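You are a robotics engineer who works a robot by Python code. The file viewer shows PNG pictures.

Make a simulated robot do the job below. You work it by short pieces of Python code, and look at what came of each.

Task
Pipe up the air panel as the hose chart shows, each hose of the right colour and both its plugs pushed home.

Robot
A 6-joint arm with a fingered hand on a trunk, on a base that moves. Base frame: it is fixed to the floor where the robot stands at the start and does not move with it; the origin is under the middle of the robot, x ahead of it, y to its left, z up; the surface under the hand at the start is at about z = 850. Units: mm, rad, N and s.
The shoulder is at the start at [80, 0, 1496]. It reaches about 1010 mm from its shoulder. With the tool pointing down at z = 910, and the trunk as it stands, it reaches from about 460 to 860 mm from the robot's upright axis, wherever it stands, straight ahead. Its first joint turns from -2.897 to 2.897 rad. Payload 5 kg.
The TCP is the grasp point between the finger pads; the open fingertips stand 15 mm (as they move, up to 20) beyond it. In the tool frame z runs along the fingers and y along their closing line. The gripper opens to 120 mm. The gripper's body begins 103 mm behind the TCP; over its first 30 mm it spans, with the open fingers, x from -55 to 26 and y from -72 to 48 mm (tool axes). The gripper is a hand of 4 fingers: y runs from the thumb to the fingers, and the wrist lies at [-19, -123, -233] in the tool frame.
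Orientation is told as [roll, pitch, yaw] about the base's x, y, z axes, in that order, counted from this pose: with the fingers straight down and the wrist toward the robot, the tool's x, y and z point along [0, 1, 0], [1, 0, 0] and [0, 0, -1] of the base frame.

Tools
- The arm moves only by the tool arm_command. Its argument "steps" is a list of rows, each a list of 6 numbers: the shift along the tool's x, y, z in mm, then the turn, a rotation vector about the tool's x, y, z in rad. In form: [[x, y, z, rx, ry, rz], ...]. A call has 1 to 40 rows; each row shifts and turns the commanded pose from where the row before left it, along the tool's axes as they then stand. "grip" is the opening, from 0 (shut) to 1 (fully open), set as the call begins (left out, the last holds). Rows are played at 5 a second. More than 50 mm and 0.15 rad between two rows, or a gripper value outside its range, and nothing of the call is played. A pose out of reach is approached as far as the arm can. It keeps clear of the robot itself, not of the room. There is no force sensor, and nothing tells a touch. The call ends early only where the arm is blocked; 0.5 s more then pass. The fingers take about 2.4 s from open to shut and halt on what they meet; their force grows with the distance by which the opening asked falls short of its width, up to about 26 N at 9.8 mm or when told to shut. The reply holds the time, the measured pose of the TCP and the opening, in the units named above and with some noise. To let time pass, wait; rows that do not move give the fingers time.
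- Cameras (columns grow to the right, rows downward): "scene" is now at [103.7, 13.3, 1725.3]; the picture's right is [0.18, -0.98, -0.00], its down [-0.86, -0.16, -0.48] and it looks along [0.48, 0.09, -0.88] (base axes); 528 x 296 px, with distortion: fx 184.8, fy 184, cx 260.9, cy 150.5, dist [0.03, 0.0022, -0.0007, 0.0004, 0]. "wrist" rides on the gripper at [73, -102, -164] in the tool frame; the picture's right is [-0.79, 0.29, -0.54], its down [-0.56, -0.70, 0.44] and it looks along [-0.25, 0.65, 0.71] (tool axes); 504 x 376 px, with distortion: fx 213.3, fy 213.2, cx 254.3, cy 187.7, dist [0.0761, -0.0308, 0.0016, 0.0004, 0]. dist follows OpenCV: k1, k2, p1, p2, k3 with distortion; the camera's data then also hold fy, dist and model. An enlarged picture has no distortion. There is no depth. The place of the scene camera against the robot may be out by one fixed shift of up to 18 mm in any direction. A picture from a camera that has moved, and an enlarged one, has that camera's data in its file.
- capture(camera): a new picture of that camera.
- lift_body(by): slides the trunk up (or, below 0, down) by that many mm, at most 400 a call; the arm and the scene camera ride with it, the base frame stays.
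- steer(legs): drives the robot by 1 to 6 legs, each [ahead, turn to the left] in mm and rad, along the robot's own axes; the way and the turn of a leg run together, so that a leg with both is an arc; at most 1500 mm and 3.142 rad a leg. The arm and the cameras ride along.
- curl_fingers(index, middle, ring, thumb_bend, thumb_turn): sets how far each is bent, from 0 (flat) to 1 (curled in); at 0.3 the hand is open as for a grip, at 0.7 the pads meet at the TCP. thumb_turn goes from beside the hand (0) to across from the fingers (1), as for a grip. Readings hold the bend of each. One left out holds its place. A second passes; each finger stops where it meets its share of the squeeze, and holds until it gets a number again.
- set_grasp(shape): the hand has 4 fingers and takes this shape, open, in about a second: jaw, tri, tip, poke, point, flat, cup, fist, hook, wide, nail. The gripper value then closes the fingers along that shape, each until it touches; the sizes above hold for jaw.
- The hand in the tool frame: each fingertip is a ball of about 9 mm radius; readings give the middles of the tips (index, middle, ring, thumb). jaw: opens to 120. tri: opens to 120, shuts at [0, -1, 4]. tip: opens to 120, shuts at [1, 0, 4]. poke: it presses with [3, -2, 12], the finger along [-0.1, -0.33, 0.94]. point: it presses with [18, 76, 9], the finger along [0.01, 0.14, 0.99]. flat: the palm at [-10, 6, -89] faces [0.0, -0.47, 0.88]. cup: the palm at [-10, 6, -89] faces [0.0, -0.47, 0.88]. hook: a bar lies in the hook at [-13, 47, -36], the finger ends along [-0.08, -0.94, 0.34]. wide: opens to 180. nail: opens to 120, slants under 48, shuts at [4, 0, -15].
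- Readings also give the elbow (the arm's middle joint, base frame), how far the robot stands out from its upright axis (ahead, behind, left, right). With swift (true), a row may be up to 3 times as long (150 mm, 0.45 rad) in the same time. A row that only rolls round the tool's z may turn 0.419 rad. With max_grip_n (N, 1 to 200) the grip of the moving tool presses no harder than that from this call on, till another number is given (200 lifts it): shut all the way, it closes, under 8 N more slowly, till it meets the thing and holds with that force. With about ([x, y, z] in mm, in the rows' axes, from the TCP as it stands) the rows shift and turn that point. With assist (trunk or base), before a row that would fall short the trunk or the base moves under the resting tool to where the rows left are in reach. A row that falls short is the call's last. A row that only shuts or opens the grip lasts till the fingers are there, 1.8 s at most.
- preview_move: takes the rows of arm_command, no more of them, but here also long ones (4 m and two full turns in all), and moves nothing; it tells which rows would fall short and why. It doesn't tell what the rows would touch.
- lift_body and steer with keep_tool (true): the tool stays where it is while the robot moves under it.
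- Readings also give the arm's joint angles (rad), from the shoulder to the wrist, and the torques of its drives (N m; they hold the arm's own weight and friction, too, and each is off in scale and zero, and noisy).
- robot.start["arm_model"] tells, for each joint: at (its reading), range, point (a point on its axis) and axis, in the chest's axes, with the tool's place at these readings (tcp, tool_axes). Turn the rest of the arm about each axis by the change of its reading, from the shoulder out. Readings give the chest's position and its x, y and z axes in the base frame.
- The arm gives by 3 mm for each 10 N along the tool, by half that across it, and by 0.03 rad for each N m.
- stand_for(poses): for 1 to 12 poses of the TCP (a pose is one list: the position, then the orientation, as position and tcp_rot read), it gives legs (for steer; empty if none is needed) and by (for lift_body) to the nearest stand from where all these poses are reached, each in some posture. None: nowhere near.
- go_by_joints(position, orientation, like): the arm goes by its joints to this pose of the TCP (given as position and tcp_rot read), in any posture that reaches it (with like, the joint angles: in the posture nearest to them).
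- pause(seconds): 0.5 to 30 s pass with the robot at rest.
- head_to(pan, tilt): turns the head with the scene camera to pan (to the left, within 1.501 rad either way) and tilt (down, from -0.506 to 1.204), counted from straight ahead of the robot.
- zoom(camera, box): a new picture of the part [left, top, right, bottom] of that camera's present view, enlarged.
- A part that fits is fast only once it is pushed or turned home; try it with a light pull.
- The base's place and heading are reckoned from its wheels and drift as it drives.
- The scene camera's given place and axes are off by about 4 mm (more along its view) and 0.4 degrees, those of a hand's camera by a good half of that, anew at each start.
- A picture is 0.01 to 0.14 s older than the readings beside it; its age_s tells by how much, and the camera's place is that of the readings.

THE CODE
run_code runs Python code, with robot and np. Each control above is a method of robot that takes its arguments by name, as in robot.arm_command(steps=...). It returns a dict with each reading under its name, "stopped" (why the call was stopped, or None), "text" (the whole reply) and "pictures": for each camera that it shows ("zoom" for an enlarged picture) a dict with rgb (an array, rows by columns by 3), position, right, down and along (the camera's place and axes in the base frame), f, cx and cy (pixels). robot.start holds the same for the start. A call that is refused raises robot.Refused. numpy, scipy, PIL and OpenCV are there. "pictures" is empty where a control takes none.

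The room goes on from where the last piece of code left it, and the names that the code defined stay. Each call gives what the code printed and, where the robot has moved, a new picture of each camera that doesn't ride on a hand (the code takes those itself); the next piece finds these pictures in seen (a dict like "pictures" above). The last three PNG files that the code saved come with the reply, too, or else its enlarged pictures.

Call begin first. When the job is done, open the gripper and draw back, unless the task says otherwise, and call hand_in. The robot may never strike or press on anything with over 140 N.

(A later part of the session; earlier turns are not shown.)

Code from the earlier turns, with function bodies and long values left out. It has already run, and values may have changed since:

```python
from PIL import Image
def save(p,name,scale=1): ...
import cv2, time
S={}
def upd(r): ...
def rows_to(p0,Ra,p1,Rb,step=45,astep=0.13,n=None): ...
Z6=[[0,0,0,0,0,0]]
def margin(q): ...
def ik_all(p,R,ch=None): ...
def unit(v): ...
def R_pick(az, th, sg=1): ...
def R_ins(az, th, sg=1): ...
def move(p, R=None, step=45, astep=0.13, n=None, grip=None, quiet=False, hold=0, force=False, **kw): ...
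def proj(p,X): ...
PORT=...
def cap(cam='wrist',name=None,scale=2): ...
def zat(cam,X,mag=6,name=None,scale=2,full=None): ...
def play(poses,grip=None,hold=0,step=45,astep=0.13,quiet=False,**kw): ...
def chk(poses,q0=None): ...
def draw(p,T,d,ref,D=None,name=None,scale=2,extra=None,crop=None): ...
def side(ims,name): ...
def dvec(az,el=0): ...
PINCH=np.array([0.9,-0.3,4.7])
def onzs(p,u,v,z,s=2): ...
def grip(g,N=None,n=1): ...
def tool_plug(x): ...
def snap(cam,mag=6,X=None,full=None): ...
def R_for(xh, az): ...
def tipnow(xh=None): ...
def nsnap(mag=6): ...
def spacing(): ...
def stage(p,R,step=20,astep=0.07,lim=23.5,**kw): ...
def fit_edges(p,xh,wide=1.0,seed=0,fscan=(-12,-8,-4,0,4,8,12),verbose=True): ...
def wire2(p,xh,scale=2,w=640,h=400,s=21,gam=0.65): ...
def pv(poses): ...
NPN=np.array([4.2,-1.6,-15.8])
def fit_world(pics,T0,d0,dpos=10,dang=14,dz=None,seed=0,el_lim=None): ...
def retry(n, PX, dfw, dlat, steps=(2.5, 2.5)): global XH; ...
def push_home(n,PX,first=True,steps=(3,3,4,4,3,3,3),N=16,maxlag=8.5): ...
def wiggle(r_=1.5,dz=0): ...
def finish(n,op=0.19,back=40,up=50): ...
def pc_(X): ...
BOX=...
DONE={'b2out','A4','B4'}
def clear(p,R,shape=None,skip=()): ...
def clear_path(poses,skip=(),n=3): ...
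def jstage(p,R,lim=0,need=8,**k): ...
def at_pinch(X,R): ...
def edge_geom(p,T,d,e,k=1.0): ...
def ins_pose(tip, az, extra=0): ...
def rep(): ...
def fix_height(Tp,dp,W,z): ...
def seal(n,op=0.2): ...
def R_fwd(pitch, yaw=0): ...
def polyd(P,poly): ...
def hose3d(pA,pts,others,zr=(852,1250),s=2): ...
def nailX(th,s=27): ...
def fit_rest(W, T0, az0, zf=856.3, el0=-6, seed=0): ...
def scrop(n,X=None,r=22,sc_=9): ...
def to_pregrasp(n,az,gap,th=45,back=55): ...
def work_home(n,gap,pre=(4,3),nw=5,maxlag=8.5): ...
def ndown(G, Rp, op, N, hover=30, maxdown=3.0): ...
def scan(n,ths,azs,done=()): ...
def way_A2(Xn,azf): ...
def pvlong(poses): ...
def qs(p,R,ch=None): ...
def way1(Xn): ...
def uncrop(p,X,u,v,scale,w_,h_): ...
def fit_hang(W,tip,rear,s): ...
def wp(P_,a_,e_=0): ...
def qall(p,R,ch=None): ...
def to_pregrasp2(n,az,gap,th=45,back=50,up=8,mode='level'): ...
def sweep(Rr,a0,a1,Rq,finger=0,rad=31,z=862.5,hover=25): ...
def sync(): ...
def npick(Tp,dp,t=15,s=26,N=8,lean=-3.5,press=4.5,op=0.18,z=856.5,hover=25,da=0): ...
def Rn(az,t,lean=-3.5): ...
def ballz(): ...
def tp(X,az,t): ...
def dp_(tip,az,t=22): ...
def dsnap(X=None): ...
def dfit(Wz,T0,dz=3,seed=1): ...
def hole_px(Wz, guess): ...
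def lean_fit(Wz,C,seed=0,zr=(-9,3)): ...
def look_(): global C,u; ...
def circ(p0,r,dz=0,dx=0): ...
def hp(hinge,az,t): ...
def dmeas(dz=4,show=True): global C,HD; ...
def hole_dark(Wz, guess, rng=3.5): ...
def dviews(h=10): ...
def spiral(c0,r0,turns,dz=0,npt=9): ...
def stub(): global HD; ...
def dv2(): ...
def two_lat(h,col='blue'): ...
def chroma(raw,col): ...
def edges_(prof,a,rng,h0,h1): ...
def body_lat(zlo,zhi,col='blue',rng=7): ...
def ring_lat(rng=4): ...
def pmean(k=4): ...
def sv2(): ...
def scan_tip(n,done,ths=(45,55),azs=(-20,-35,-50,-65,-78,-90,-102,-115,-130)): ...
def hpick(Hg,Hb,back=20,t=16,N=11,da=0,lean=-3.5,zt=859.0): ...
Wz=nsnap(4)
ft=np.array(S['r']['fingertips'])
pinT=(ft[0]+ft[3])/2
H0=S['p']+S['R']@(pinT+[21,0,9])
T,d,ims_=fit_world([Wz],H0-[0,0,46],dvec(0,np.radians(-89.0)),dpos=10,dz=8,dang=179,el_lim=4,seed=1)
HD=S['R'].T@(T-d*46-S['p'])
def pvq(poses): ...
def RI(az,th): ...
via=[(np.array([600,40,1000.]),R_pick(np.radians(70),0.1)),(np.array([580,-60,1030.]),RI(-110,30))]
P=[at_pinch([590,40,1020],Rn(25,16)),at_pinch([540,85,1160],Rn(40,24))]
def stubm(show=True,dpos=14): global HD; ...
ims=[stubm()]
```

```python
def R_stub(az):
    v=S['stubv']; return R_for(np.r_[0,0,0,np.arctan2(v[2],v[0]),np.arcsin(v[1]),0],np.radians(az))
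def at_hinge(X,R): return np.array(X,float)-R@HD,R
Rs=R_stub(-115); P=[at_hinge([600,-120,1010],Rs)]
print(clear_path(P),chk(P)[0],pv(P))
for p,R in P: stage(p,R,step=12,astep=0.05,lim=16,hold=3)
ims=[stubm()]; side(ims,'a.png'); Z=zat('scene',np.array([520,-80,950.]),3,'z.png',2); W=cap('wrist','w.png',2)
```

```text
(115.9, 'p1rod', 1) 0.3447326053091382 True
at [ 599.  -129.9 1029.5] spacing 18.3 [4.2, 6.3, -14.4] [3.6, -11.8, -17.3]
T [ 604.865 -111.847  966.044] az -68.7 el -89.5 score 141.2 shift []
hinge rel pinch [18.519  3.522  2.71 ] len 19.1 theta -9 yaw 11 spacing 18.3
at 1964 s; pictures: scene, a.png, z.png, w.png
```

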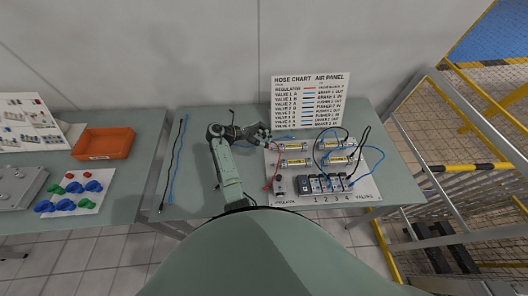

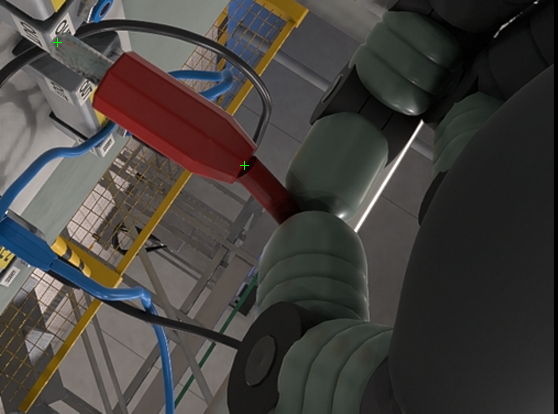

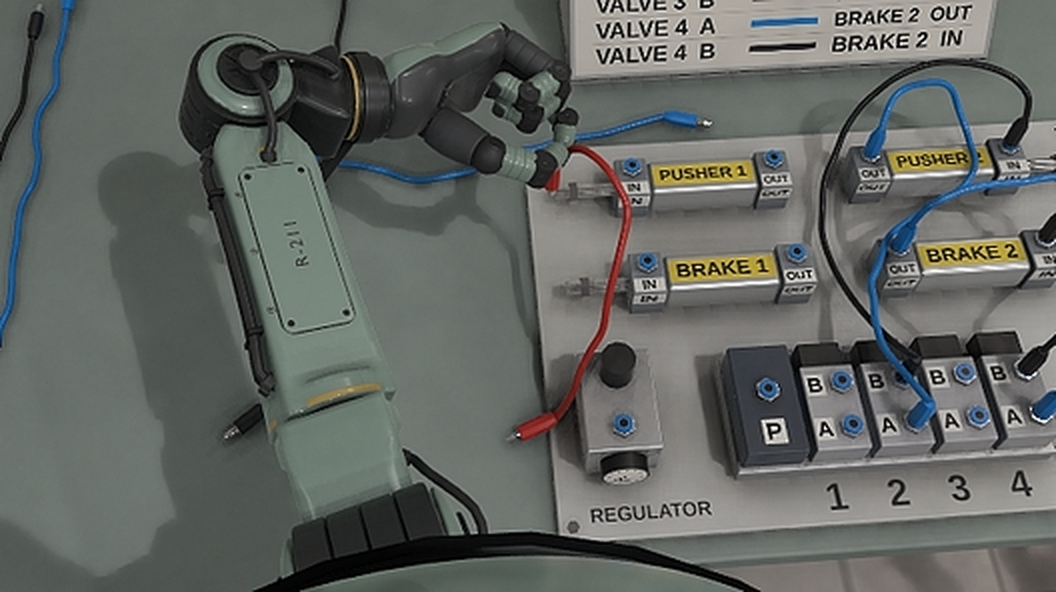

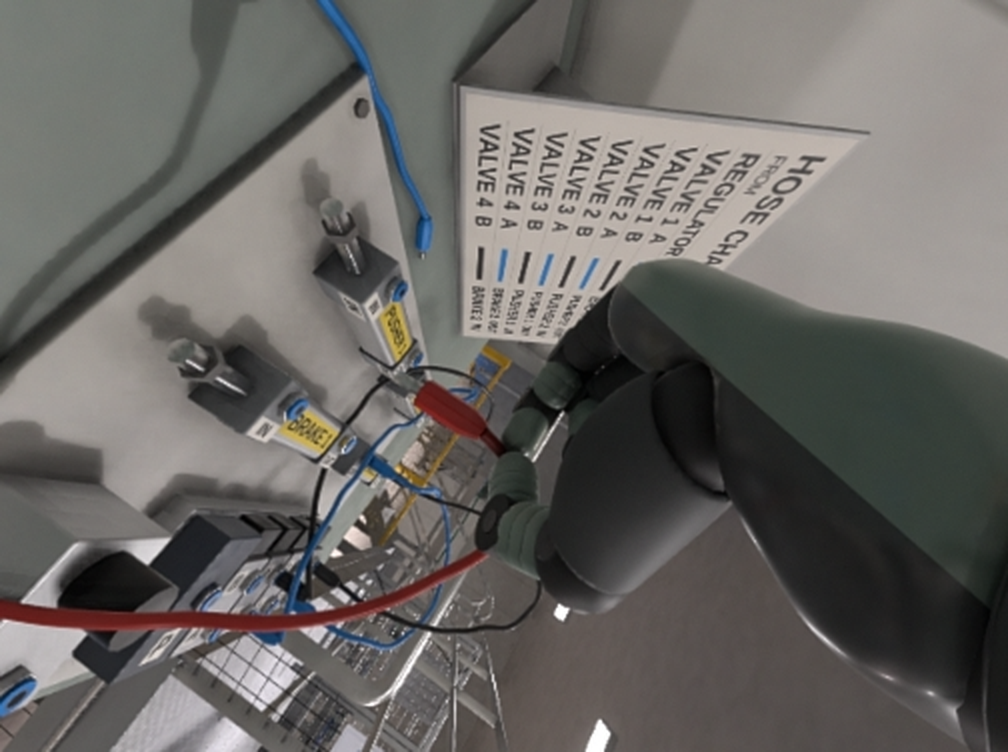

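```python
P=[at_pinch([600,-40,990],Rn(55,10)),at_hinge([610,25,915],Rn(50,10))]
print(clear_path(P),chk(P)[0],pv(P))
for p,R in P: stage(p,R,step=14,astep=0.07,lim=15,hold=2)
i0=stubm()
for X in ([620,38,896],[602,16,882],[590,0,866]): stage(*at_hinge(X,Rn(50,10)),step=6,lim=15,hold=1)
print(ballz()); move(S['pc']+[0,0,862.5-ballz().mean()],hold=1,quiet=True)
grip(0.18,9,0); move(S['pc']+[0,0,30],step=10,quiet=True); move(S['pc']+[-5,-8,28],step=15,hold=2,quiet=True); W=cap('wrist','w.png',2); Z=zat('scene',np.array([520,-30,880.]),3,'z.png',2)
```

```text
(50.5, 'table', 4) 0.32615015018553817 True
at [602.5 -42.7 973.8] spacing 18.3 [4.2, 6.3, -14.4] [3.6, -11.8, -17.3]
at [598.5   6.8 898. ] spacing 18.3 [4.2, 6.3, -14.4] [3.6, -11.8, -17.3]
T [608.064  23.902 862.842] az 159.2 el -89.1 score 102.4 shift []
hinge rel pinch [17.127  0.232  8.249] len 17.3 theta 9 yaw 1 spacing 18.3
at [610.   21.8 884.8] spacing 18.3 [4.2, 6.3, -14.4] [3.6, -11.8, -17.3]
at [591.6  -1.  869.5] spacing 18.3 [4.2, 6.3, -14.4] [3.6, -11.8, -17.3]
at [580.6 -17.8 854.4] spacing 18.3 [4.2, 6.3, -14.4] [3.6, -11.8, -17.3]
[869.7 871.3]
grip 0.18 w 22.7 [4.3, 19.5, -14.3] [3.3, -21.2, -16.5]
at 1979 s; pictures: scene, w.png, z.png
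```

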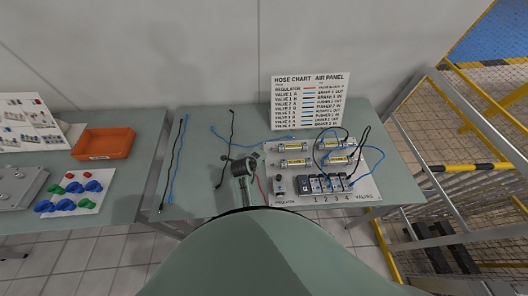

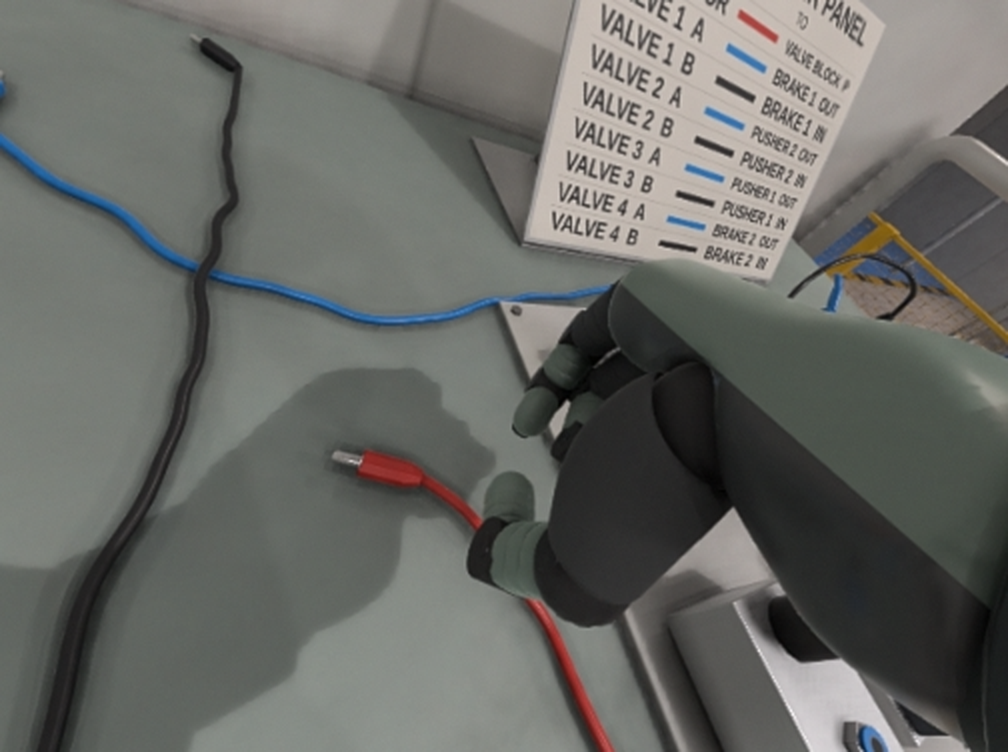

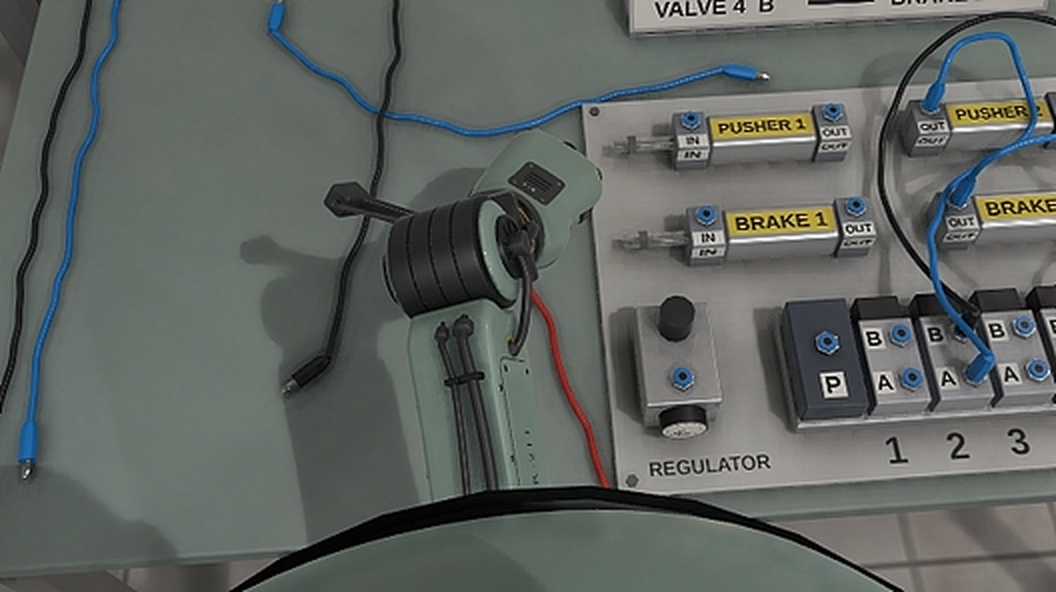

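```python
def measure_rest(W,t,q,s=2):
    T0=onzs(W,*t,856,s); Q0=onzs(W,*q,857,s); d0=unit(T0-Q0); Wz=snap('wrist',4,(T0+Q0)/2); print('len %.1f'%np.linalg.norm(T0-Q0)); return fit_rest(Wz,T0,np.arctan2(d0[1],d0[0]))
Tp,dp,im=measure_rest(W,(333,456),(423,478))
XH,H=npick(Tp,dp,t=20,s=29,N=9,da=8); side([im,wire2(H,XH,1.6,560,400,gam=0.6)],'a.png')
```

```text
len 47.0
T [616.651  40.479 856.622] az 62.9 el 1.3 score 139.5
grip 0.18 w 22.7 [4.3, 19.5, -14.3] [3.3, -21.2, -16.5]
servo left [ 0.116 -0.628  0.436] [-0.002  0.001  0.004] its 2
down [-0.416 -0.472  2.764] lag 6.3 tips z [861.098 860.509]
grip 0 w 7.9 [6.0, 11.4, -14.8] [3.5, -15.8, -18.2]
spacing 27.5
lifted, spacing 27.8
tip [28.3 -2.1 -5.3] th,yaw,roll [19.   1.7 -3. ] facing 0.3 s 25.8 off [-0.6 -0.2  1.7] k -3.8 | alt 65.3@0.3 65.3@0.3 65.1@0.1 63.9@-1.3 63.8@-1.4 57.1@-2.4
at 1991 s; pictures: scene, a.png
```

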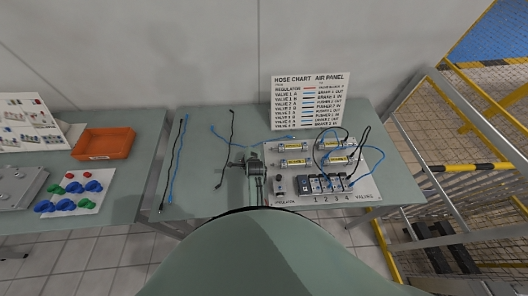

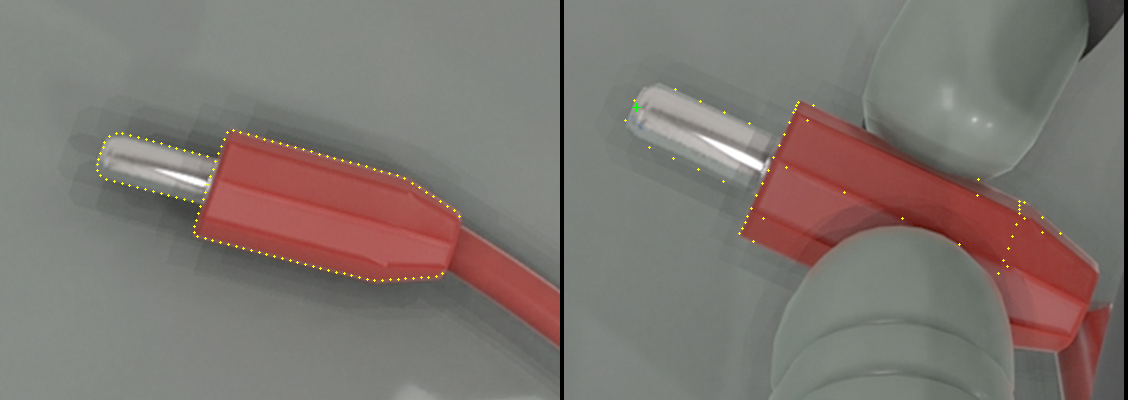

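```python
for n_ in ('P','reg'): scan(n_,(12,18,26),(-20,-35,-105,-115,-125,-135,-145))
stage(*at_pinch([640,90,905],Rn(60,20)),step=10,lim=25,hold=1)
Z=zat('scene',np.array([520,-30,880.]),3,'z.png',2)
```

```text
P 12 -20:14 valves | -35:13 valves | -105:13 valves | -115:5 knob | -125:-6 knob | -135:-7 knob | -145:-4 knob
P 18 -20:14 valves | -35:13 valves | -105:13 valves | -115:12 knob | -125:4 knob | -135:3 knob | -145:5 knob
P 26 -20:14 valves | -35:13 valves | -105:13 valves | -115:13 valves | -125:13 valves | -135:13 valves | -145:13 valves
reg 12 -20:18 knob | -35:11 knob | -105:-11 knob | -115:-11 knob | -125:-11 knob | -135:-6 knob | -145:2 knob
reg 18 -20:18 knob | -35:11 knob | -105:-11 knob | -115:-11 knob | -125:-11 knob | -135:-6 knob | -145:3 knob
reg 26 -20:18 knob | -35:12 knob | -105:-10 knob | -115:-10 knob | -125:-8 knob | -135:-5 knob | -145:3 knob
at [643.   89.7 890.4] spacing 27.8 [5.1, 11.1, -13.5] [3.8, -16.4, -17.3]
at 1994 s; pictures: scene, z.png
```

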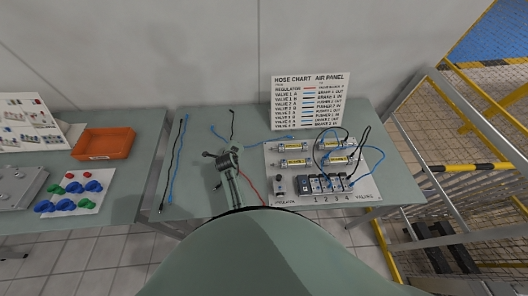

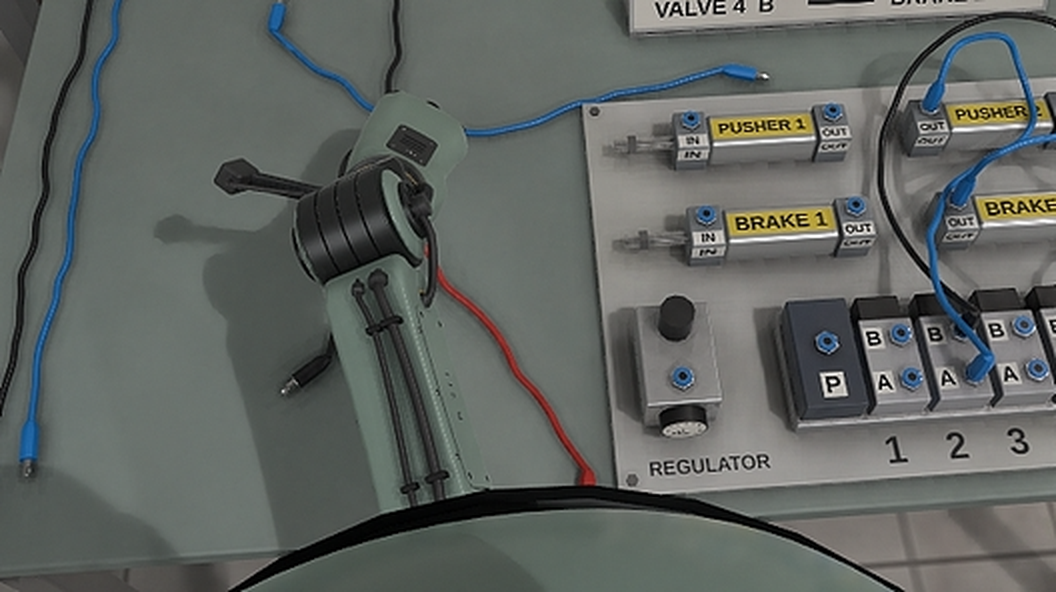

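```python
import inspect
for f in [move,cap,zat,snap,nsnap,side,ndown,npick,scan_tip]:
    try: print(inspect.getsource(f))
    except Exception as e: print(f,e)
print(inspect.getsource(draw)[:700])
P_=robot.capture(camera='scene')['pictures']['scene']; save(P_,'a.png',2)
Z=robot.zoom(camera='scene',box=[170,60,400,230])['pictures']['zoom']; save(Z,'b.png',2)
print(S['r']['text'])
```

```text
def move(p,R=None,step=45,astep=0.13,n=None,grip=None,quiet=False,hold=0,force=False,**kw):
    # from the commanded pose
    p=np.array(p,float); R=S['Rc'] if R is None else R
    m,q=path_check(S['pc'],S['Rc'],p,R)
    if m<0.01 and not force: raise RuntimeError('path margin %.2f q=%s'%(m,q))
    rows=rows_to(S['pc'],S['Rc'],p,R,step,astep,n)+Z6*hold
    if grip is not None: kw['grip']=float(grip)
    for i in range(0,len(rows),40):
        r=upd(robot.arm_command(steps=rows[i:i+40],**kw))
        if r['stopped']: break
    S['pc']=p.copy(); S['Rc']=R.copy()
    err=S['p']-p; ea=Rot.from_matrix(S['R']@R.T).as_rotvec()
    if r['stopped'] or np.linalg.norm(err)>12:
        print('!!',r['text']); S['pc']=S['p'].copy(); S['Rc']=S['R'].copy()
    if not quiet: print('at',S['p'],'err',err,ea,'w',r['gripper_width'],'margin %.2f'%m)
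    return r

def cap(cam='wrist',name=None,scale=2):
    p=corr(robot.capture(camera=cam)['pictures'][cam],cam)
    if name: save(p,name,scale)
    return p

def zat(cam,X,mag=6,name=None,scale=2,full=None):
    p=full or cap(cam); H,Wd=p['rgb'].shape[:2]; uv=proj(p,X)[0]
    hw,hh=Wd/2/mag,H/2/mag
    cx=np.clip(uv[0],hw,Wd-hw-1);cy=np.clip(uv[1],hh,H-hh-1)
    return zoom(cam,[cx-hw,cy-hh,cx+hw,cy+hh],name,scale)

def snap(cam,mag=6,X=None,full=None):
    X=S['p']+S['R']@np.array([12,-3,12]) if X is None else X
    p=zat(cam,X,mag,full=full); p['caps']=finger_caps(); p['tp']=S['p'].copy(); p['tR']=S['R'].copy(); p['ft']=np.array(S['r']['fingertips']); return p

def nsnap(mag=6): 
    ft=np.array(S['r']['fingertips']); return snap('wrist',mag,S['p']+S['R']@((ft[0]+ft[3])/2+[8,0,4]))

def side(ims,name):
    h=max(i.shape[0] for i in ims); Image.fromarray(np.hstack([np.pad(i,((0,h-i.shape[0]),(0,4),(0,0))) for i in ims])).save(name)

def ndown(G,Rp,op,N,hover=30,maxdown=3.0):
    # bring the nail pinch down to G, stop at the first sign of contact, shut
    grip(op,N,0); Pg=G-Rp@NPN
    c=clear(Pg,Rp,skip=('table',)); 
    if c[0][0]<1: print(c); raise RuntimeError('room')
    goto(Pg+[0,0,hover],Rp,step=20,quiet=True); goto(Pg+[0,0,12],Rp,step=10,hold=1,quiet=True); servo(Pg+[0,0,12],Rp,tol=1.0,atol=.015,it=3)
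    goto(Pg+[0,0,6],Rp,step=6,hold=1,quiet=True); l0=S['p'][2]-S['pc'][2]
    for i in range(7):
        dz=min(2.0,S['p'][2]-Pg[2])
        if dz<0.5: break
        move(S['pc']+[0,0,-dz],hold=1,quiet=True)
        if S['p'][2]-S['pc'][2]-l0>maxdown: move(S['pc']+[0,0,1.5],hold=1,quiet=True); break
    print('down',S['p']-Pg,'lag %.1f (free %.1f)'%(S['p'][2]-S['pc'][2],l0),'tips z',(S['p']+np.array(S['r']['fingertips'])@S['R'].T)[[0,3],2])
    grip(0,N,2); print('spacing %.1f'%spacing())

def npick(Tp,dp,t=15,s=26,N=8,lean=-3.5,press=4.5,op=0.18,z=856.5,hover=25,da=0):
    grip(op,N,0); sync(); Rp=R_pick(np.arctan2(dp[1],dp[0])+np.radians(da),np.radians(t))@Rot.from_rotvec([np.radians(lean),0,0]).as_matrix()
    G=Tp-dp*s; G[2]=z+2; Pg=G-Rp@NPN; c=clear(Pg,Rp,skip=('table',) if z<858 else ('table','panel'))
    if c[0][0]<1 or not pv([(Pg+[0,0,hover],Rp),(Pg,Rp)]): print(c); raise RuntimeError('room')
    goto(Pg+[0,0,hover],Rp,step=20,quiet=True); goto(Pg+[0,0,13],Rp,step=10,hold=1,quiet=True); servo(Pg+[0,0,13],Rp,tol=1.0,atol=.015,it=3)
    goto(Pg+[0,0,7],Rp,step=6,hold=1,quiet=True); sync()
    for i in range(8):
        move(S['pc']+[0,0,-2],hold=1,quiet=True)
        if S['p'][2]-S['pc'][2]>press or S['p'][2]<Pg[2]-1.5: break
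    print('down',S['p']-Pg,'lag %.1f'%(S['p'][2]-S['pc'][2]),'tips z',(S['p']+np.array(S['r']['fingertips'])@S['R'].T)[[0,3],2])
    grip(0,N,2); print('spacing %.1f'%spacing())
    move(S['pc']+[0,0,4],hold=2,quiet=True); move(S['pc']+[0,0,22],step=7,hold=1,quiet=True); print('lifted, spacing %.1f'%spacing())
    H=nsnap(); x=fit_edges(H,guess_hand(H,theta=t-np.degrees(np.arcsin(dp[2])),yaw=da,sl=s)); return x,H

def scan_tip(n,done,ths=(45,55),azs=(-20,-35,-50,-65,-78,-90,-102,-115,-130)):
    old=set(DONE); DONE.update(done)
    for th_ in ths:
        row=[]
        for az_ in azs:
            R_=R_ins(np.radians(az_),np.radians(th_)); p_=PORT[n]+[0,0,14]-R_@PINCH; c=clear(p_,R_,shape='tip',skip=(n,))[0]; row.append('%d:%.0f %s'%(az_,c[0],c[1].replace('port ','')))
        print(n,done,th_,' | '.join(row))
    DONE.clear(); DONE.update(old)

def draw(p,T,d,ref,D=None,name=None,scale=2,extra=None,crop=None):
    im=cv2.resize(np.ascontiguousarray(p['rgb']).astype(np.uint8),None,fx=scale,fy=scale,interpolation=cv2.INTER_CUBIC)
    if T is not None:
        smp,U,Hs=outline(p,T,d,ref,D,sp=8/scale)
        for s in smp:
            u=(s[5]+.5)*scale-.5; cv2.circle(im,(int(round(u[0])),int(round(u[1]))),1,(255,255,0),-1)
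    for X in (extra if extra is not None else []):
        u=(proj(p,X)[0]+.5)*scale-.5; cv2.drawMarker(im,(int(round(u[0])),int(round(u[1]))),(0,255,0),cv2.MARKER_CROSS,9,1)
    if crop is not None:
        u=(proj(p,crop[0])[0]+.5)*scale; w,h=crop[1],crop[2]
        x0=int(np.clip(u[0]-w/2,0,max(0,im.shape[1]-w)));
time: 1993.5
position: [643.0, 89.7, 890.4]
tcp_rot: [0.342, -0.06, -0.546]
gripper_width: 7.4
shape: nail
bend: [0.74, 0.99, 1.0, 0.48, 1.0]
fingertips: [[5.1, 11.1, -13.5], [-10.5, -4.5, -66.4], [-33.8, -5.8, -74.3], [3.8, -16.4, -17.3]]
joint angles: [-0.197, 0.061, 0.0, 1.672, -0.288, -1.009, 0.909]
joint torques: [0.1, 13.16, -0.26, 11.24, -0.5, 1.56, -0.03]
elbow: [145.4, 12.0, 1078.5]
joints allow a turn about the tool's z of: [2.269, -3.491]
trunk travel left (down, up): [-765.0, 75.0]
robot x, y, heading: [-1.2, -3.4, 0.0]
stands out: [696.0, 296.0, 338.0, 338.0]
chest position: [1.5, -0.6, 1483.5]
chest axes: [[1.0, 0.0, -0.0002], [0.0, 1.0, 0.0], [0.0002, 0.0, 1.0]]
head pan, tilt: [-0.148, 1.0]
at 1994 s; pictures: a.png, b.png
```

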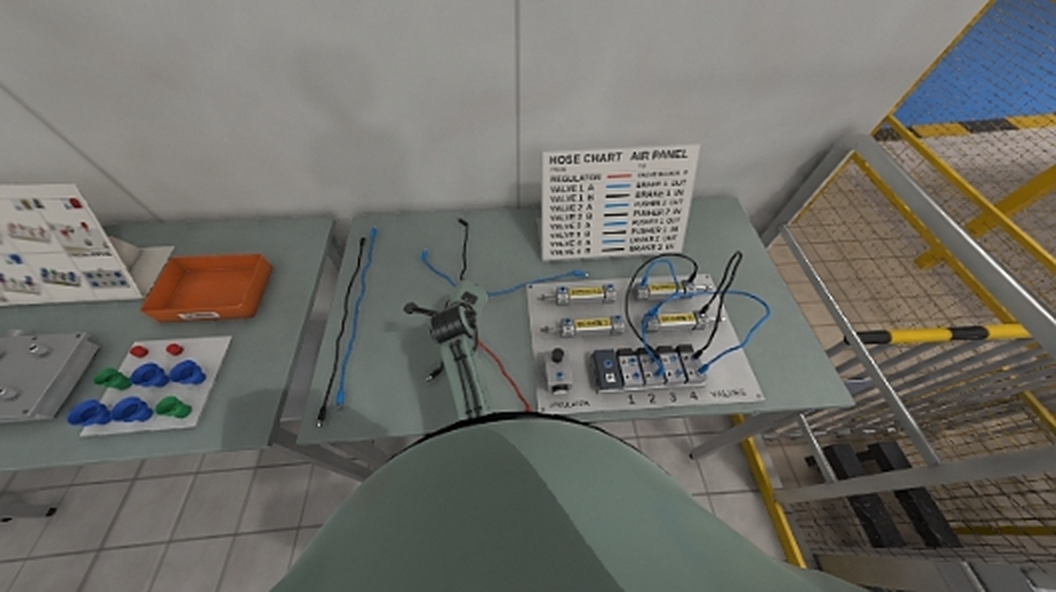

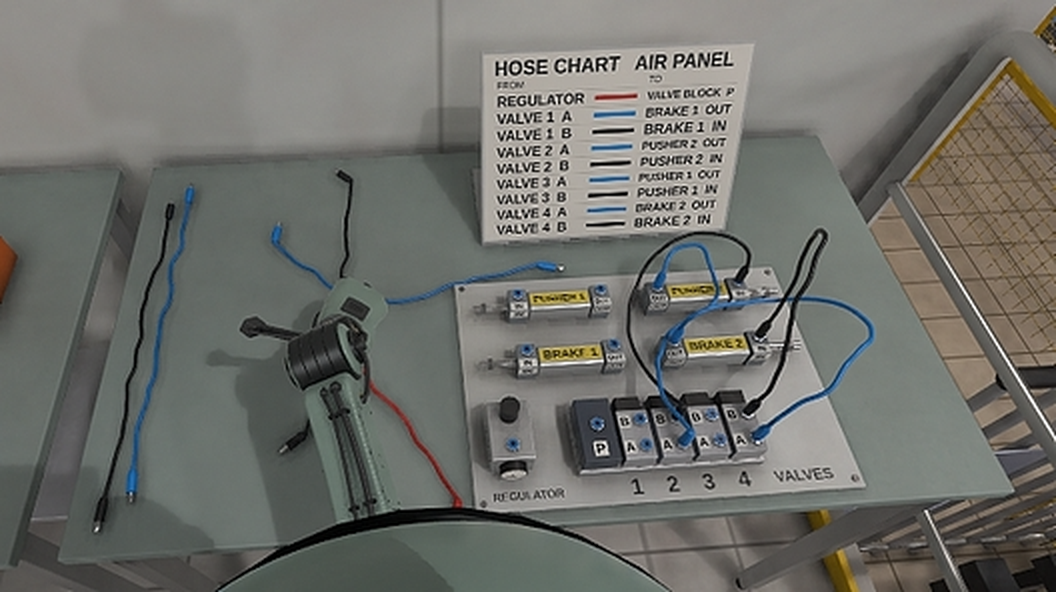

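```python
print(BOX)
def rings(names=None,show=True):
    names=names or [k for k in PORT if k not in DONE]; out={}; ims=[]; full=cap('scene')
    for nm in names:
        X=PORT[nm]; Z=zat('scene',X,6,full=full); a=np.arange(-14,14,0.2); A_,B_=np.meshgrid(a,a)
        W=X+np.c_[-B_.ravel(),-A_.ravel(),np.zeros(A_.size)]-[0,0,0.5]; uv=proj(Z,W).astype(np.float32)
        im=cv2.remap(np.ascontiguousarray(Z['rgb']).astype(np.uint8),uv[:,0].reshape(A_.shape),uv[:,1].reshape(A_.shape),cv2.INTER_CUBIC)
        f=im.astype(float); c=np.clip((f[...,2]-f[...,0])/(f.sum(-1)+30)-0.16,0,None)
        if c.sum()>1:
            cy,cx=(c*B_).sum()/c.sum(),(c*A_).sum()/c.sum(); out[nm]=np.array([-cy,-cx]); cv2.drawMarker(im,(int((cx+14)*5),int((cy+14)*5)),(255,255,0),cv2.MARKER_CROSS,7,1)
        ims.append(im)
    if show: side(ims,'a.png')
    print({k:v.round(1).tolist() for k,v in out.items()}); return out
RG0=rings()
```

```text
{'table': ([-110, -560, 0], [750, 700, 850]), 'panel': ([-100, -385, 0], [290, 170, 853]), 'valves': ([-57, -227, 0], [50, 28, 909]), 'reg': ([np.float64(-62.79295729139237), np.float64(88.55250926441393), 0], [np.float64(41.20704270860763), np.float64(146.5525092644139), 909]), 'knob': ([np.float64(9.207042708607634), np.float64(104.55250926441393), 0], [np.float64(35.20704270860763), np.float64(130.5525092644139), 936]), 'chart': ([365, -330, 0], [600, 125, 1200]), 'p1': ([np.float64(199.49941955102636), np.float64(-67.04065890873267), 0], [np.float64(237.49941955102636), np.float64(92.56494723927014), 901]), 'p1rod': ([np.float64(210.49941955102636), np.float64(77.56494723927014), 872], [np.float64(226.49941955102636), np.float64(147.56494723927014), 891]), 'b1': ([np.float64(99.73023152182648), np.float64(-66.9637436646113), 0], [np.float64(137.73023152182648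), np.float64(92.64879814239538), 901]), 'b1rod': ([np.float64(110.73023152182648), np.float64(77.64879814239538), 872], [np.float64(126.73023152182648), np.float64(147.64879814239538), 891]), 'p2': ([np.float64(199.74842273014218), np.float64(-287.0634870553504), 0], [np.float64(237.74842273014218), np.float64(-126.99726797720962), 901]), 'p2rod': ([np.float64(210.74842273014218), np.float64(-342.0634870553504), 872], [np.float64(226.74842273014218), np.float64(-272.0634870553504), 891]), 'b2': ([np.float64(99.81810897898532), np.float64(-287.1473379584756), 0], [np.float64(137.81810897898532), np.float64(-126.87588000803112), 901]), 'b2rod': ([np.float64(110.81810897898532), np.float64(-342.1473379584756), 872], [np.float64(126.81810897898532), np.float64(-272.1473379584756), 891])}
{'p1in': [-2.0, 0.4], 'p1out': [-2.1, 0.7], 'b1in': [-1.7, 0.5], 'b1out': [-1.9, 0.7], 'reg': [-1.0, 0.5], 'P': [-1.2, 0.7], 'B1': [-1.1, 0.9], 'B3': [-1.3, 1.7], 'A1': [-1.0, 0.8], 'A3': [-0.6, 1.3]}
at 1994 s; pictures: a.png
```

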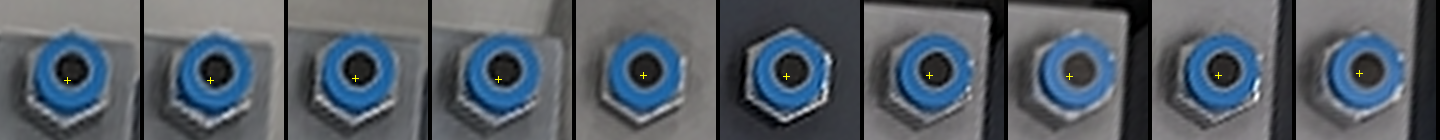

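```python
def rings(names=None,show=True):
    names=names or [k for k in PORT if k not in DONE]; out={}; ims=[]; full=cap('scene')
    for nm in names:
        X=PORT[nm]; Z=zat('scene',X,6,full=full); a=np.arange(-16,16,0.2); A_,B_=np.meshgrid(a,a)
        W=X+np.c_[-B_.ravel(),-A_.ravel(),np.zeros(A_.size)]-[0,0,0.5]; uv=proj(Z,W).astype(np.float32)
        im=cv2.remap(np.ascontiguousarray(Z['rgb']).astype(np.uint8),uv[:,0].reshape(A_.shape),uv[:,1].reshape(A_.shape),cv2.INTER_CUBIC)
        f=im.astype(float); c=np.clip((f[...,2]-f[...,0])/(f.sum(-1)+30)-0.16,0,None)
        if c.sum()>1:
            cy,cx=(c*B_).sum()/c.sum(),(c*A_).sum()/c.sum()
            for it in range(4):
                m=np.hypot(A_-cx,B_-cy)<4.2; b=f[...,2]; w=np.clip(np.percentile(b[m],15)+18-b,0,None)*m; cy,cx=(w*B_).sum()/w.sum(),(w*A_).sum()/w.sum()
            out[nm]=np.array([-cy,-cx]); cv2.drawMarker(im,(int((cx+16)*5),int((cy+16)*5)),(255,255,0),cv2.MARKER_CROSS,7,1)
        ims.append(im)
    if show: side(ims,'a.png')
    print({k:v.round(1).tolist() for k,v in out.items()}); return out
RG0=rings()
def reachrow(nm,th,back,tz,azs=(-10,-20,-35,-50,-65,-80,-95,-110,-125),h=20):
    ch=(np.array([1.5-back,-0.6,tz]),np.eye(3)); row=[]
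    for az_ in azs:
        R_=RI(az_,th); p_=PORT[nm]+[0,0,h]; qs=[q for q in ik_all(p_,R_,ch) if q[5]<0 and q[3]>0.2]; w=p_+R_@np.array([-19,-123,-233]); rad=np.hypot(w[0]+back,w[1])
        row.append('%d:%s/%d'%(az_,'%.2f'%margin(qs[0]) if qs else '--',rad))
    print(nm,th,back,tz,' '.join(row))
for back in (0,150,220):
    for nm,th in (('P',19),('reg',19),('A3',40),('p1out',19)):
        reachrow(nm,th,back,1430)
```

```text
{'p1in': [0.0, -0.2], 'p1out': [-0.0, -0.4], 'b1in': [0.2, -0.1], 'b1out': [0.1, -0.4], 'reg': [0.1, 0.1], 'P': [0.1, -0.3], 'B1': [0.1, -0.4], 'B3': [0.1, -0.1], 'A1': [0.2, -0.2], 'A3': [0.5, -0.1]}
P 19 0 1430 -10:0.15/396 -20:0.20/355 -35:0.27/301 -50:0.42/265 -65:0.47/258 -80:0.49/282 -95:0.57/330 -110:0.69/390 -125:0.49/454
reg 19 0 1430 -10:0.15/292 -20:0.17/253 -35:0.24/209 -50:0.39/195 -65:0.40/217 -80:0.46/265 -95:0.57/326 -110:0.39/391 -125:0.19/454
A3 40 0 1430 -10:0.01/546 -20:0.13/510 -35:0.33/458 -50:0.56/412 -65:0.57/377 -80:0.51/362 -95:0.50/367 -110:0.55/394 -125:0.64/435
p1out 19 0 1430 -10:0.09/588 -20:0.20/552 -35:0.40/509 -50:0.75/486 -65:0.98/488 -80:1.05/515 -95:1.18/560 -110:0.91/618 -125:0.67/681
P 19 150 1430 -10:0.21/489 -20:0.30/453 -35:0.47/411 -50:0.71/391 -65:0.71/397 -80:0.78/429 -95:0.91/479 -110:0.75/540 -125:0.52/604
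reg 19 150 1430 -10:0.30/404 -20:0.39/373 -35:0.60/344 -50:0.59/342 -65:0.64/367 -80:0.74/414 -95:0.75/473 -110:0.51/537 -125:0.29/601
A3 40 150 1430 -10:0.28/618 -20:0.40/583 -35:0.61/535 -50:0.83/498 -65:0.79/476 -80:0.76/474 -95:0.80/491 -110:0.90/525 -125:0.79/571
p1out 19 150 1430 -10:--/704 -20:-0.02/671 -35:0.26/636 -50:0.72/621 -65:1.00/630 -80:0.83/660 -95:0.31/708 -110:--/767 -125:--/830
P 19 220 1430 -10:0.20/542 -20:0.31/507 -35:0.53/470 -50:0.86/455 -65:0.88/465 -80:0.97/498 -95:1.04/549 -110:0.78/610 -125:0.55/674
reg 19 220 1430 -10:0.33/464 -20:0.45/436 -35:0.74/410 -50:0.74/411 -65:0.80/437 -80:0.93/483 -95:0.80/542 -110:0.56/606 -125:0.36/670
A3 40 220 1430 -10:0.36/660 -20:0.52/626 -35:0.72/581 -50:0.93/547 -65:0.95/530 -80:0.94/532 -95:0.99/553 -110:0.98/590 -125:0.81/637
p1out 19 220 1430 -10:--/762 -20:--/731 -35:-0.07/698 -50:0.09/686 -65:0.48/697 -80:--/729 -95:--/777 -110:--/836 -125:--/900
at 1994 s; pictures: a.png
```

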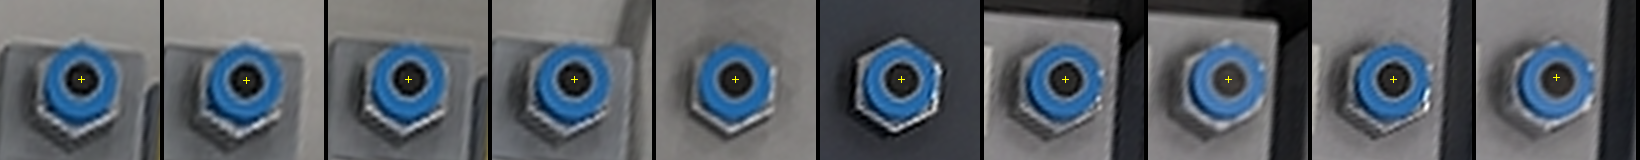

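```python
print(tipnow(),spacing())
p1=S['pc']+[-8,-8,25]
poses=[(p1,S['Rc'])]+[wp((630,85,925),-118,e) for e in (60,30,0)]
print([np.round(p) for p,R in poses]); print(clear_path(poses),chk(poses)[0],pv(poses))
```

```text
(array([653.372, 112.492, 904.707]), array([0.543, 0.839, 0.012])) 27.791725387244313
[array([636.,  81., 914.]), array([639.,  96., 950.]), array([633.,  84., 954.]), array([626.,  71., 950.])]
PREVIEW: would fall short: row 13, 14, 15, 16, 17, 18, 19, 20, 21, 22 (row 13: the arm is stretched; short by 3.0 mm and 0.122 rad; the last pose is in reach with the trunk moved by -150.0 mm; with assist the robot looks for a place from which the rows are in reach)
fi
(-55.0, 'table', 19) -9 False
at 1994 s; pictures: scene
```

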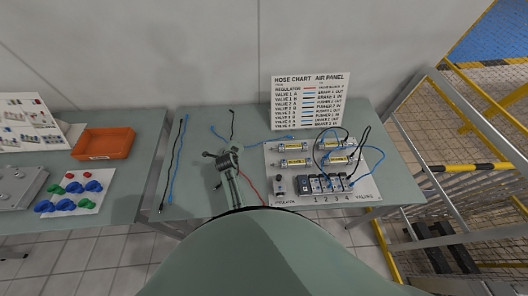

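```python
for e in (-60,60): print(e,wp((630,85,925),-118,e)[1]@tool_plug(XH)[1])
poses=[(p1,S['Rc']),wp((620,75,935),-118,-65),wp((590,45,945),-118,-35),wp((560,10,960),-115,0)]
print([np.round(p) for p,R in poses]); print(clear_path(poses),chk(poses),pv(poses))
```

```text
-60 [ 0.407  0.765 -0.5  ]
60 [-0.407 -0.765 -0.5  ]
[array([636.,  81., 914.]), array([609.,  48., 933.]), array([580.,  21., 957.]), array([557.,  -4., 985.])]
(54.0, 'table', 4) (np.float64(0.18502736925787766), array([-0.486,  0.35 ,  0.   ,  1.243, -1.286, -1.822,  0.232])) True
at 1994 s; pictures: scene
```

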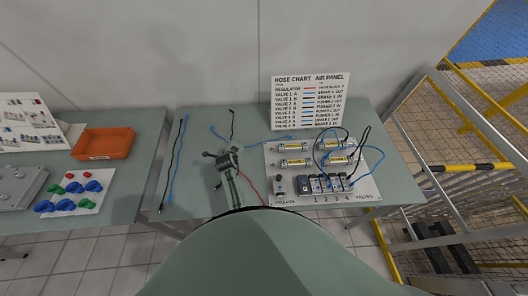

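```python
poses=[(p1,S['Rc']),wp((635,85,935),-118,-65),wp((610,60,960),-118,-35),wp((575,25,1005),-115,0)]
print(clear_path(poses),chk(poses)[0],pv(poses))
play(poses,step=15,astep=0.07); print(spacing())
H=nsnap(); XH=fit_edges(H,XH,wide=0.7); 
Z=robot.zoom(camera='scene',box=[170,80,370,230])['pictures']['zoom']; save(Z,'b.png',2); side([wire2(H,XH,1.8,560,400,gam=0.6)],'a.png')
```

```text
(54.0, 'table', 4) 0.14600282776459994 True
at [ 571.5   13.7 1034. ] err [-0.061  2.779  4.066] [-0.006  0.     0.002] w 5.3 q [-0.501, 0.405, 0.0, 1.295, -1.319, -1.864, 0.124]
28.498947348981154
tip [29.3 -3.7  0.8] th,yaw,roll [18.6 -1.2  1.5] facing 1.9 s 28.3 off [-2.1 -0.2  6.2] k -1.3 | alt 72.9@1.9 72.9@1.9 72.8@3.2 71.3@-1.6 69.5@-0.9 65.4@-8.3
at 1999 s; pictures: scene, b.png, a.png
```

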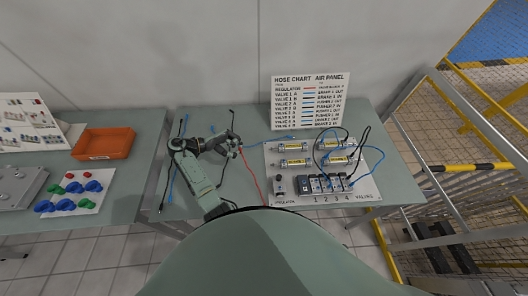

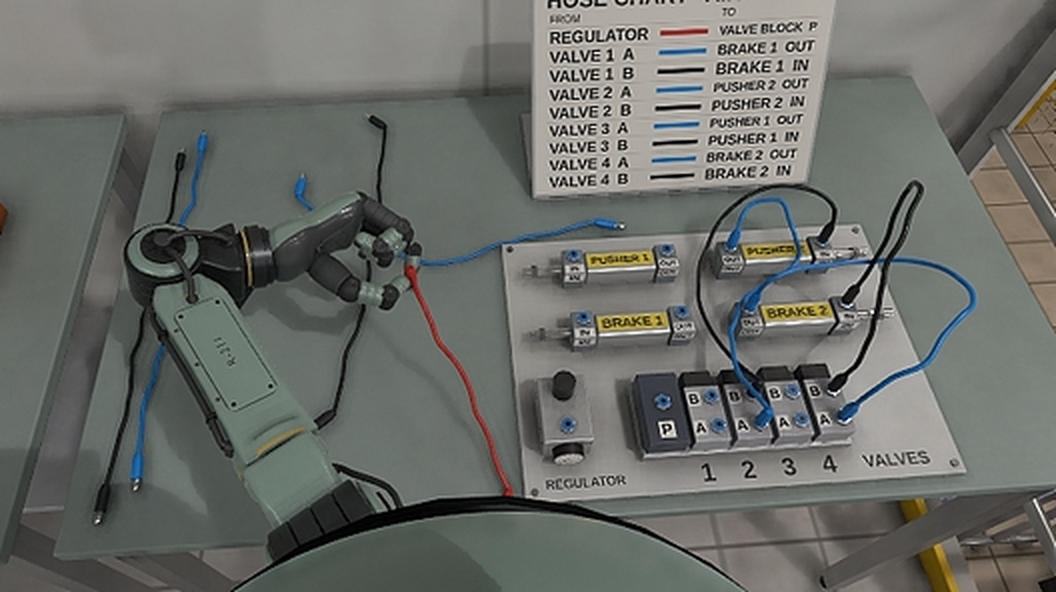

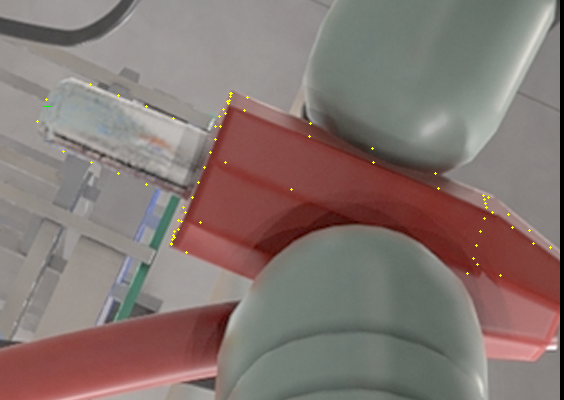

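```python
poses=[wp((550,10,1070),-100,0),wp((540,5,1110),-78,0)]
print(clear_path(poses),chk(poses)[0],pv(poses))
play(poses,step=15,astep=0.07); print(spacing())
r=upd(robot.steer(legs=[[-170,0]],keep_tool=True)); print(r['text']); print(S['p']-S['pc'])
```

```text
(158.7, 'table', 16) 0.3012533462257523 True
at [ 541.9    1.6 1139. ] err [-2.927  4.328  0.909] [-0.004  0.003 -0.004] w 4.4 q [-0.56, 0.014, 0.0, 2.131, -1.189, -1.447, -0.428]
25.160683615514106
time: 2005.6
position: [544.4, 5.2, 1138.8]
tcp_rot: [-1.249, -0.016, 0.215]
gripper_width: 4.4
shape: nail
bend: [0.75, 0.99, 1.0, 0.48, 1.0]
fingertips: [[5.0, 9.7, -13.3], [-10.5, -4.5, -66.4], [-33.0, -5.6, -73.8], [2.6, -15.2, -16.0]]
joint angles: [-0.379, 0.361, 0.0, 1.66, -1.108, -1.248, -0.38]
joint torques: [0.38, 19.6, -0.33, 9.79, -1.58, 1.23, 0.01]
elbow: [80.6, 67.3, 1115.5]
trunk travel left (down, up): [-762.0, 78.0]
robot x, y, heading: [-169.1, -0.1, 0.003]
stands out: [767.0, 296.0, 338.0, 338.0]
chest position: [-169.1, 0.4, 1483.2]
chest axes: [[1.0, 0.0038, -0.0003], [-0.0038, 1.0, -0.0001], [0.0003, 0.0001, 1.0]]
head pan, tilt: [-0.148, 1.0]
[-0.427  7.928  0.709]
at 2006 s; pictures: scene
```

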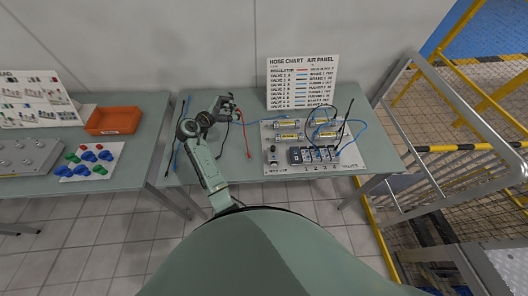

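```python
sync(); S['Rc']=S['R'].copy()
H=nsnap(); Image.fromarray(draw(H,None,None,None,scale=1.6)).save('b.png')
RG1=rings()
Z=robot.zoom(camera='scene',box=[190,80,330,180])['pictures']['zoom']; save(Z,'c.png',2)
```

```text
{'p1in': [0.4, 1.1], 'p1out': [0.5, 0.9], 'b1in': [0.5, 0.9], 'b1out': [0.8, 0.8], 'reg': [0.4, 1.0], 'P': [0.6, 0.7], 'B1': [0.9, 0.7], 'B3': [1.5, 1.0], 'A1': [0.7, 0.7], 'A3': [1.1, 0.6]}
at 2006 s; pictures: b.png, a.png, c.png
```

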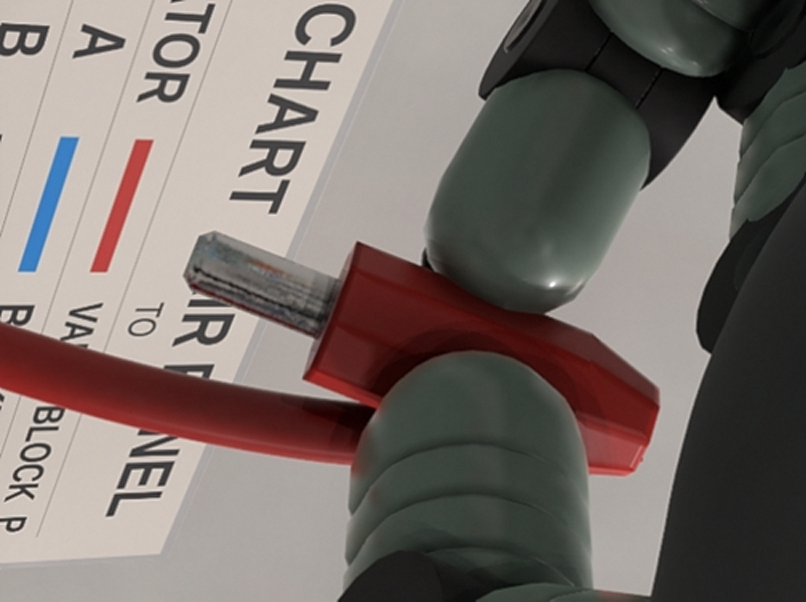

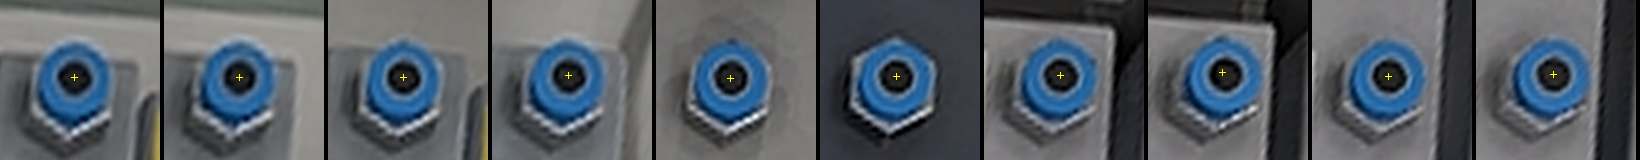

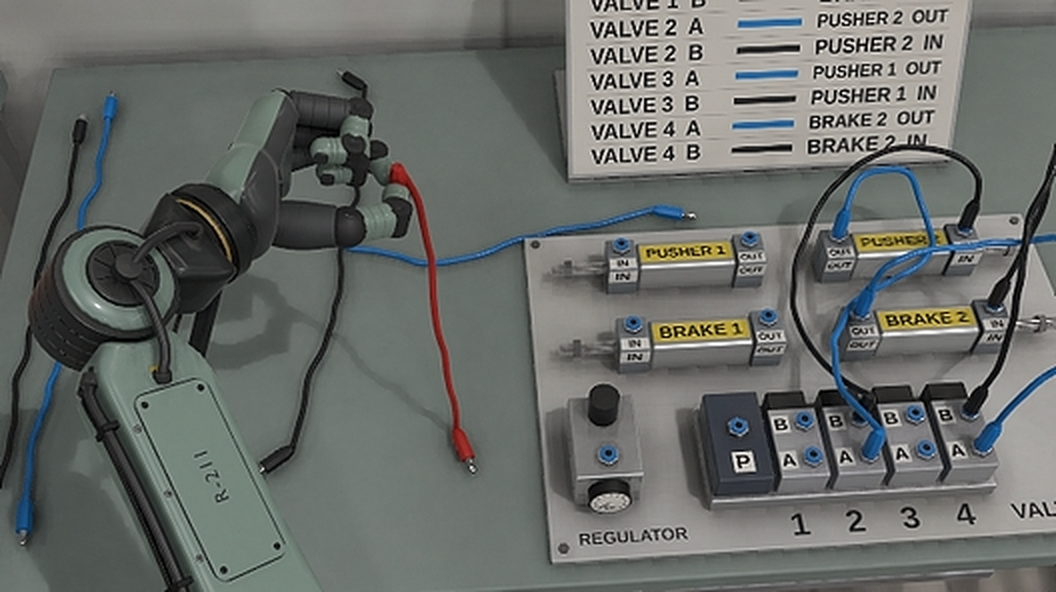

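```python
PORT0={k:v.copy() for k,v in PORT.items()}
for k in PORT: PORT[k]=PORT0[k]+[0.5,1.1,0]
X2=fit_edges(H,XH,wide=1.2); side([wire2(H,X2,1.8,560,400,gam=0.6)],'a.png')
Zs=zat('scene',np.array([440,-20,855.]),6); save(Zs,'b.png',2)
print(tipnow(X2))
```

```text
tip [29.1 -4.6 -0.7] th,yaw,roll [ 17.4  -2.8 -12.8] facing 3.9 s 28.4 off [-1.7 -0.4  5.5] k -2.5 | alt 89.3@4.1 81.3@-1.0 81.3@-1.1 81.3@-1.0 81.3@-1.0 80.7@0.4
(array([ 538.257,   13.988, 1111.322]), array([-0.036,  0.011, -0.999]))
at 2006 s; pictures: a.png, b.png
```

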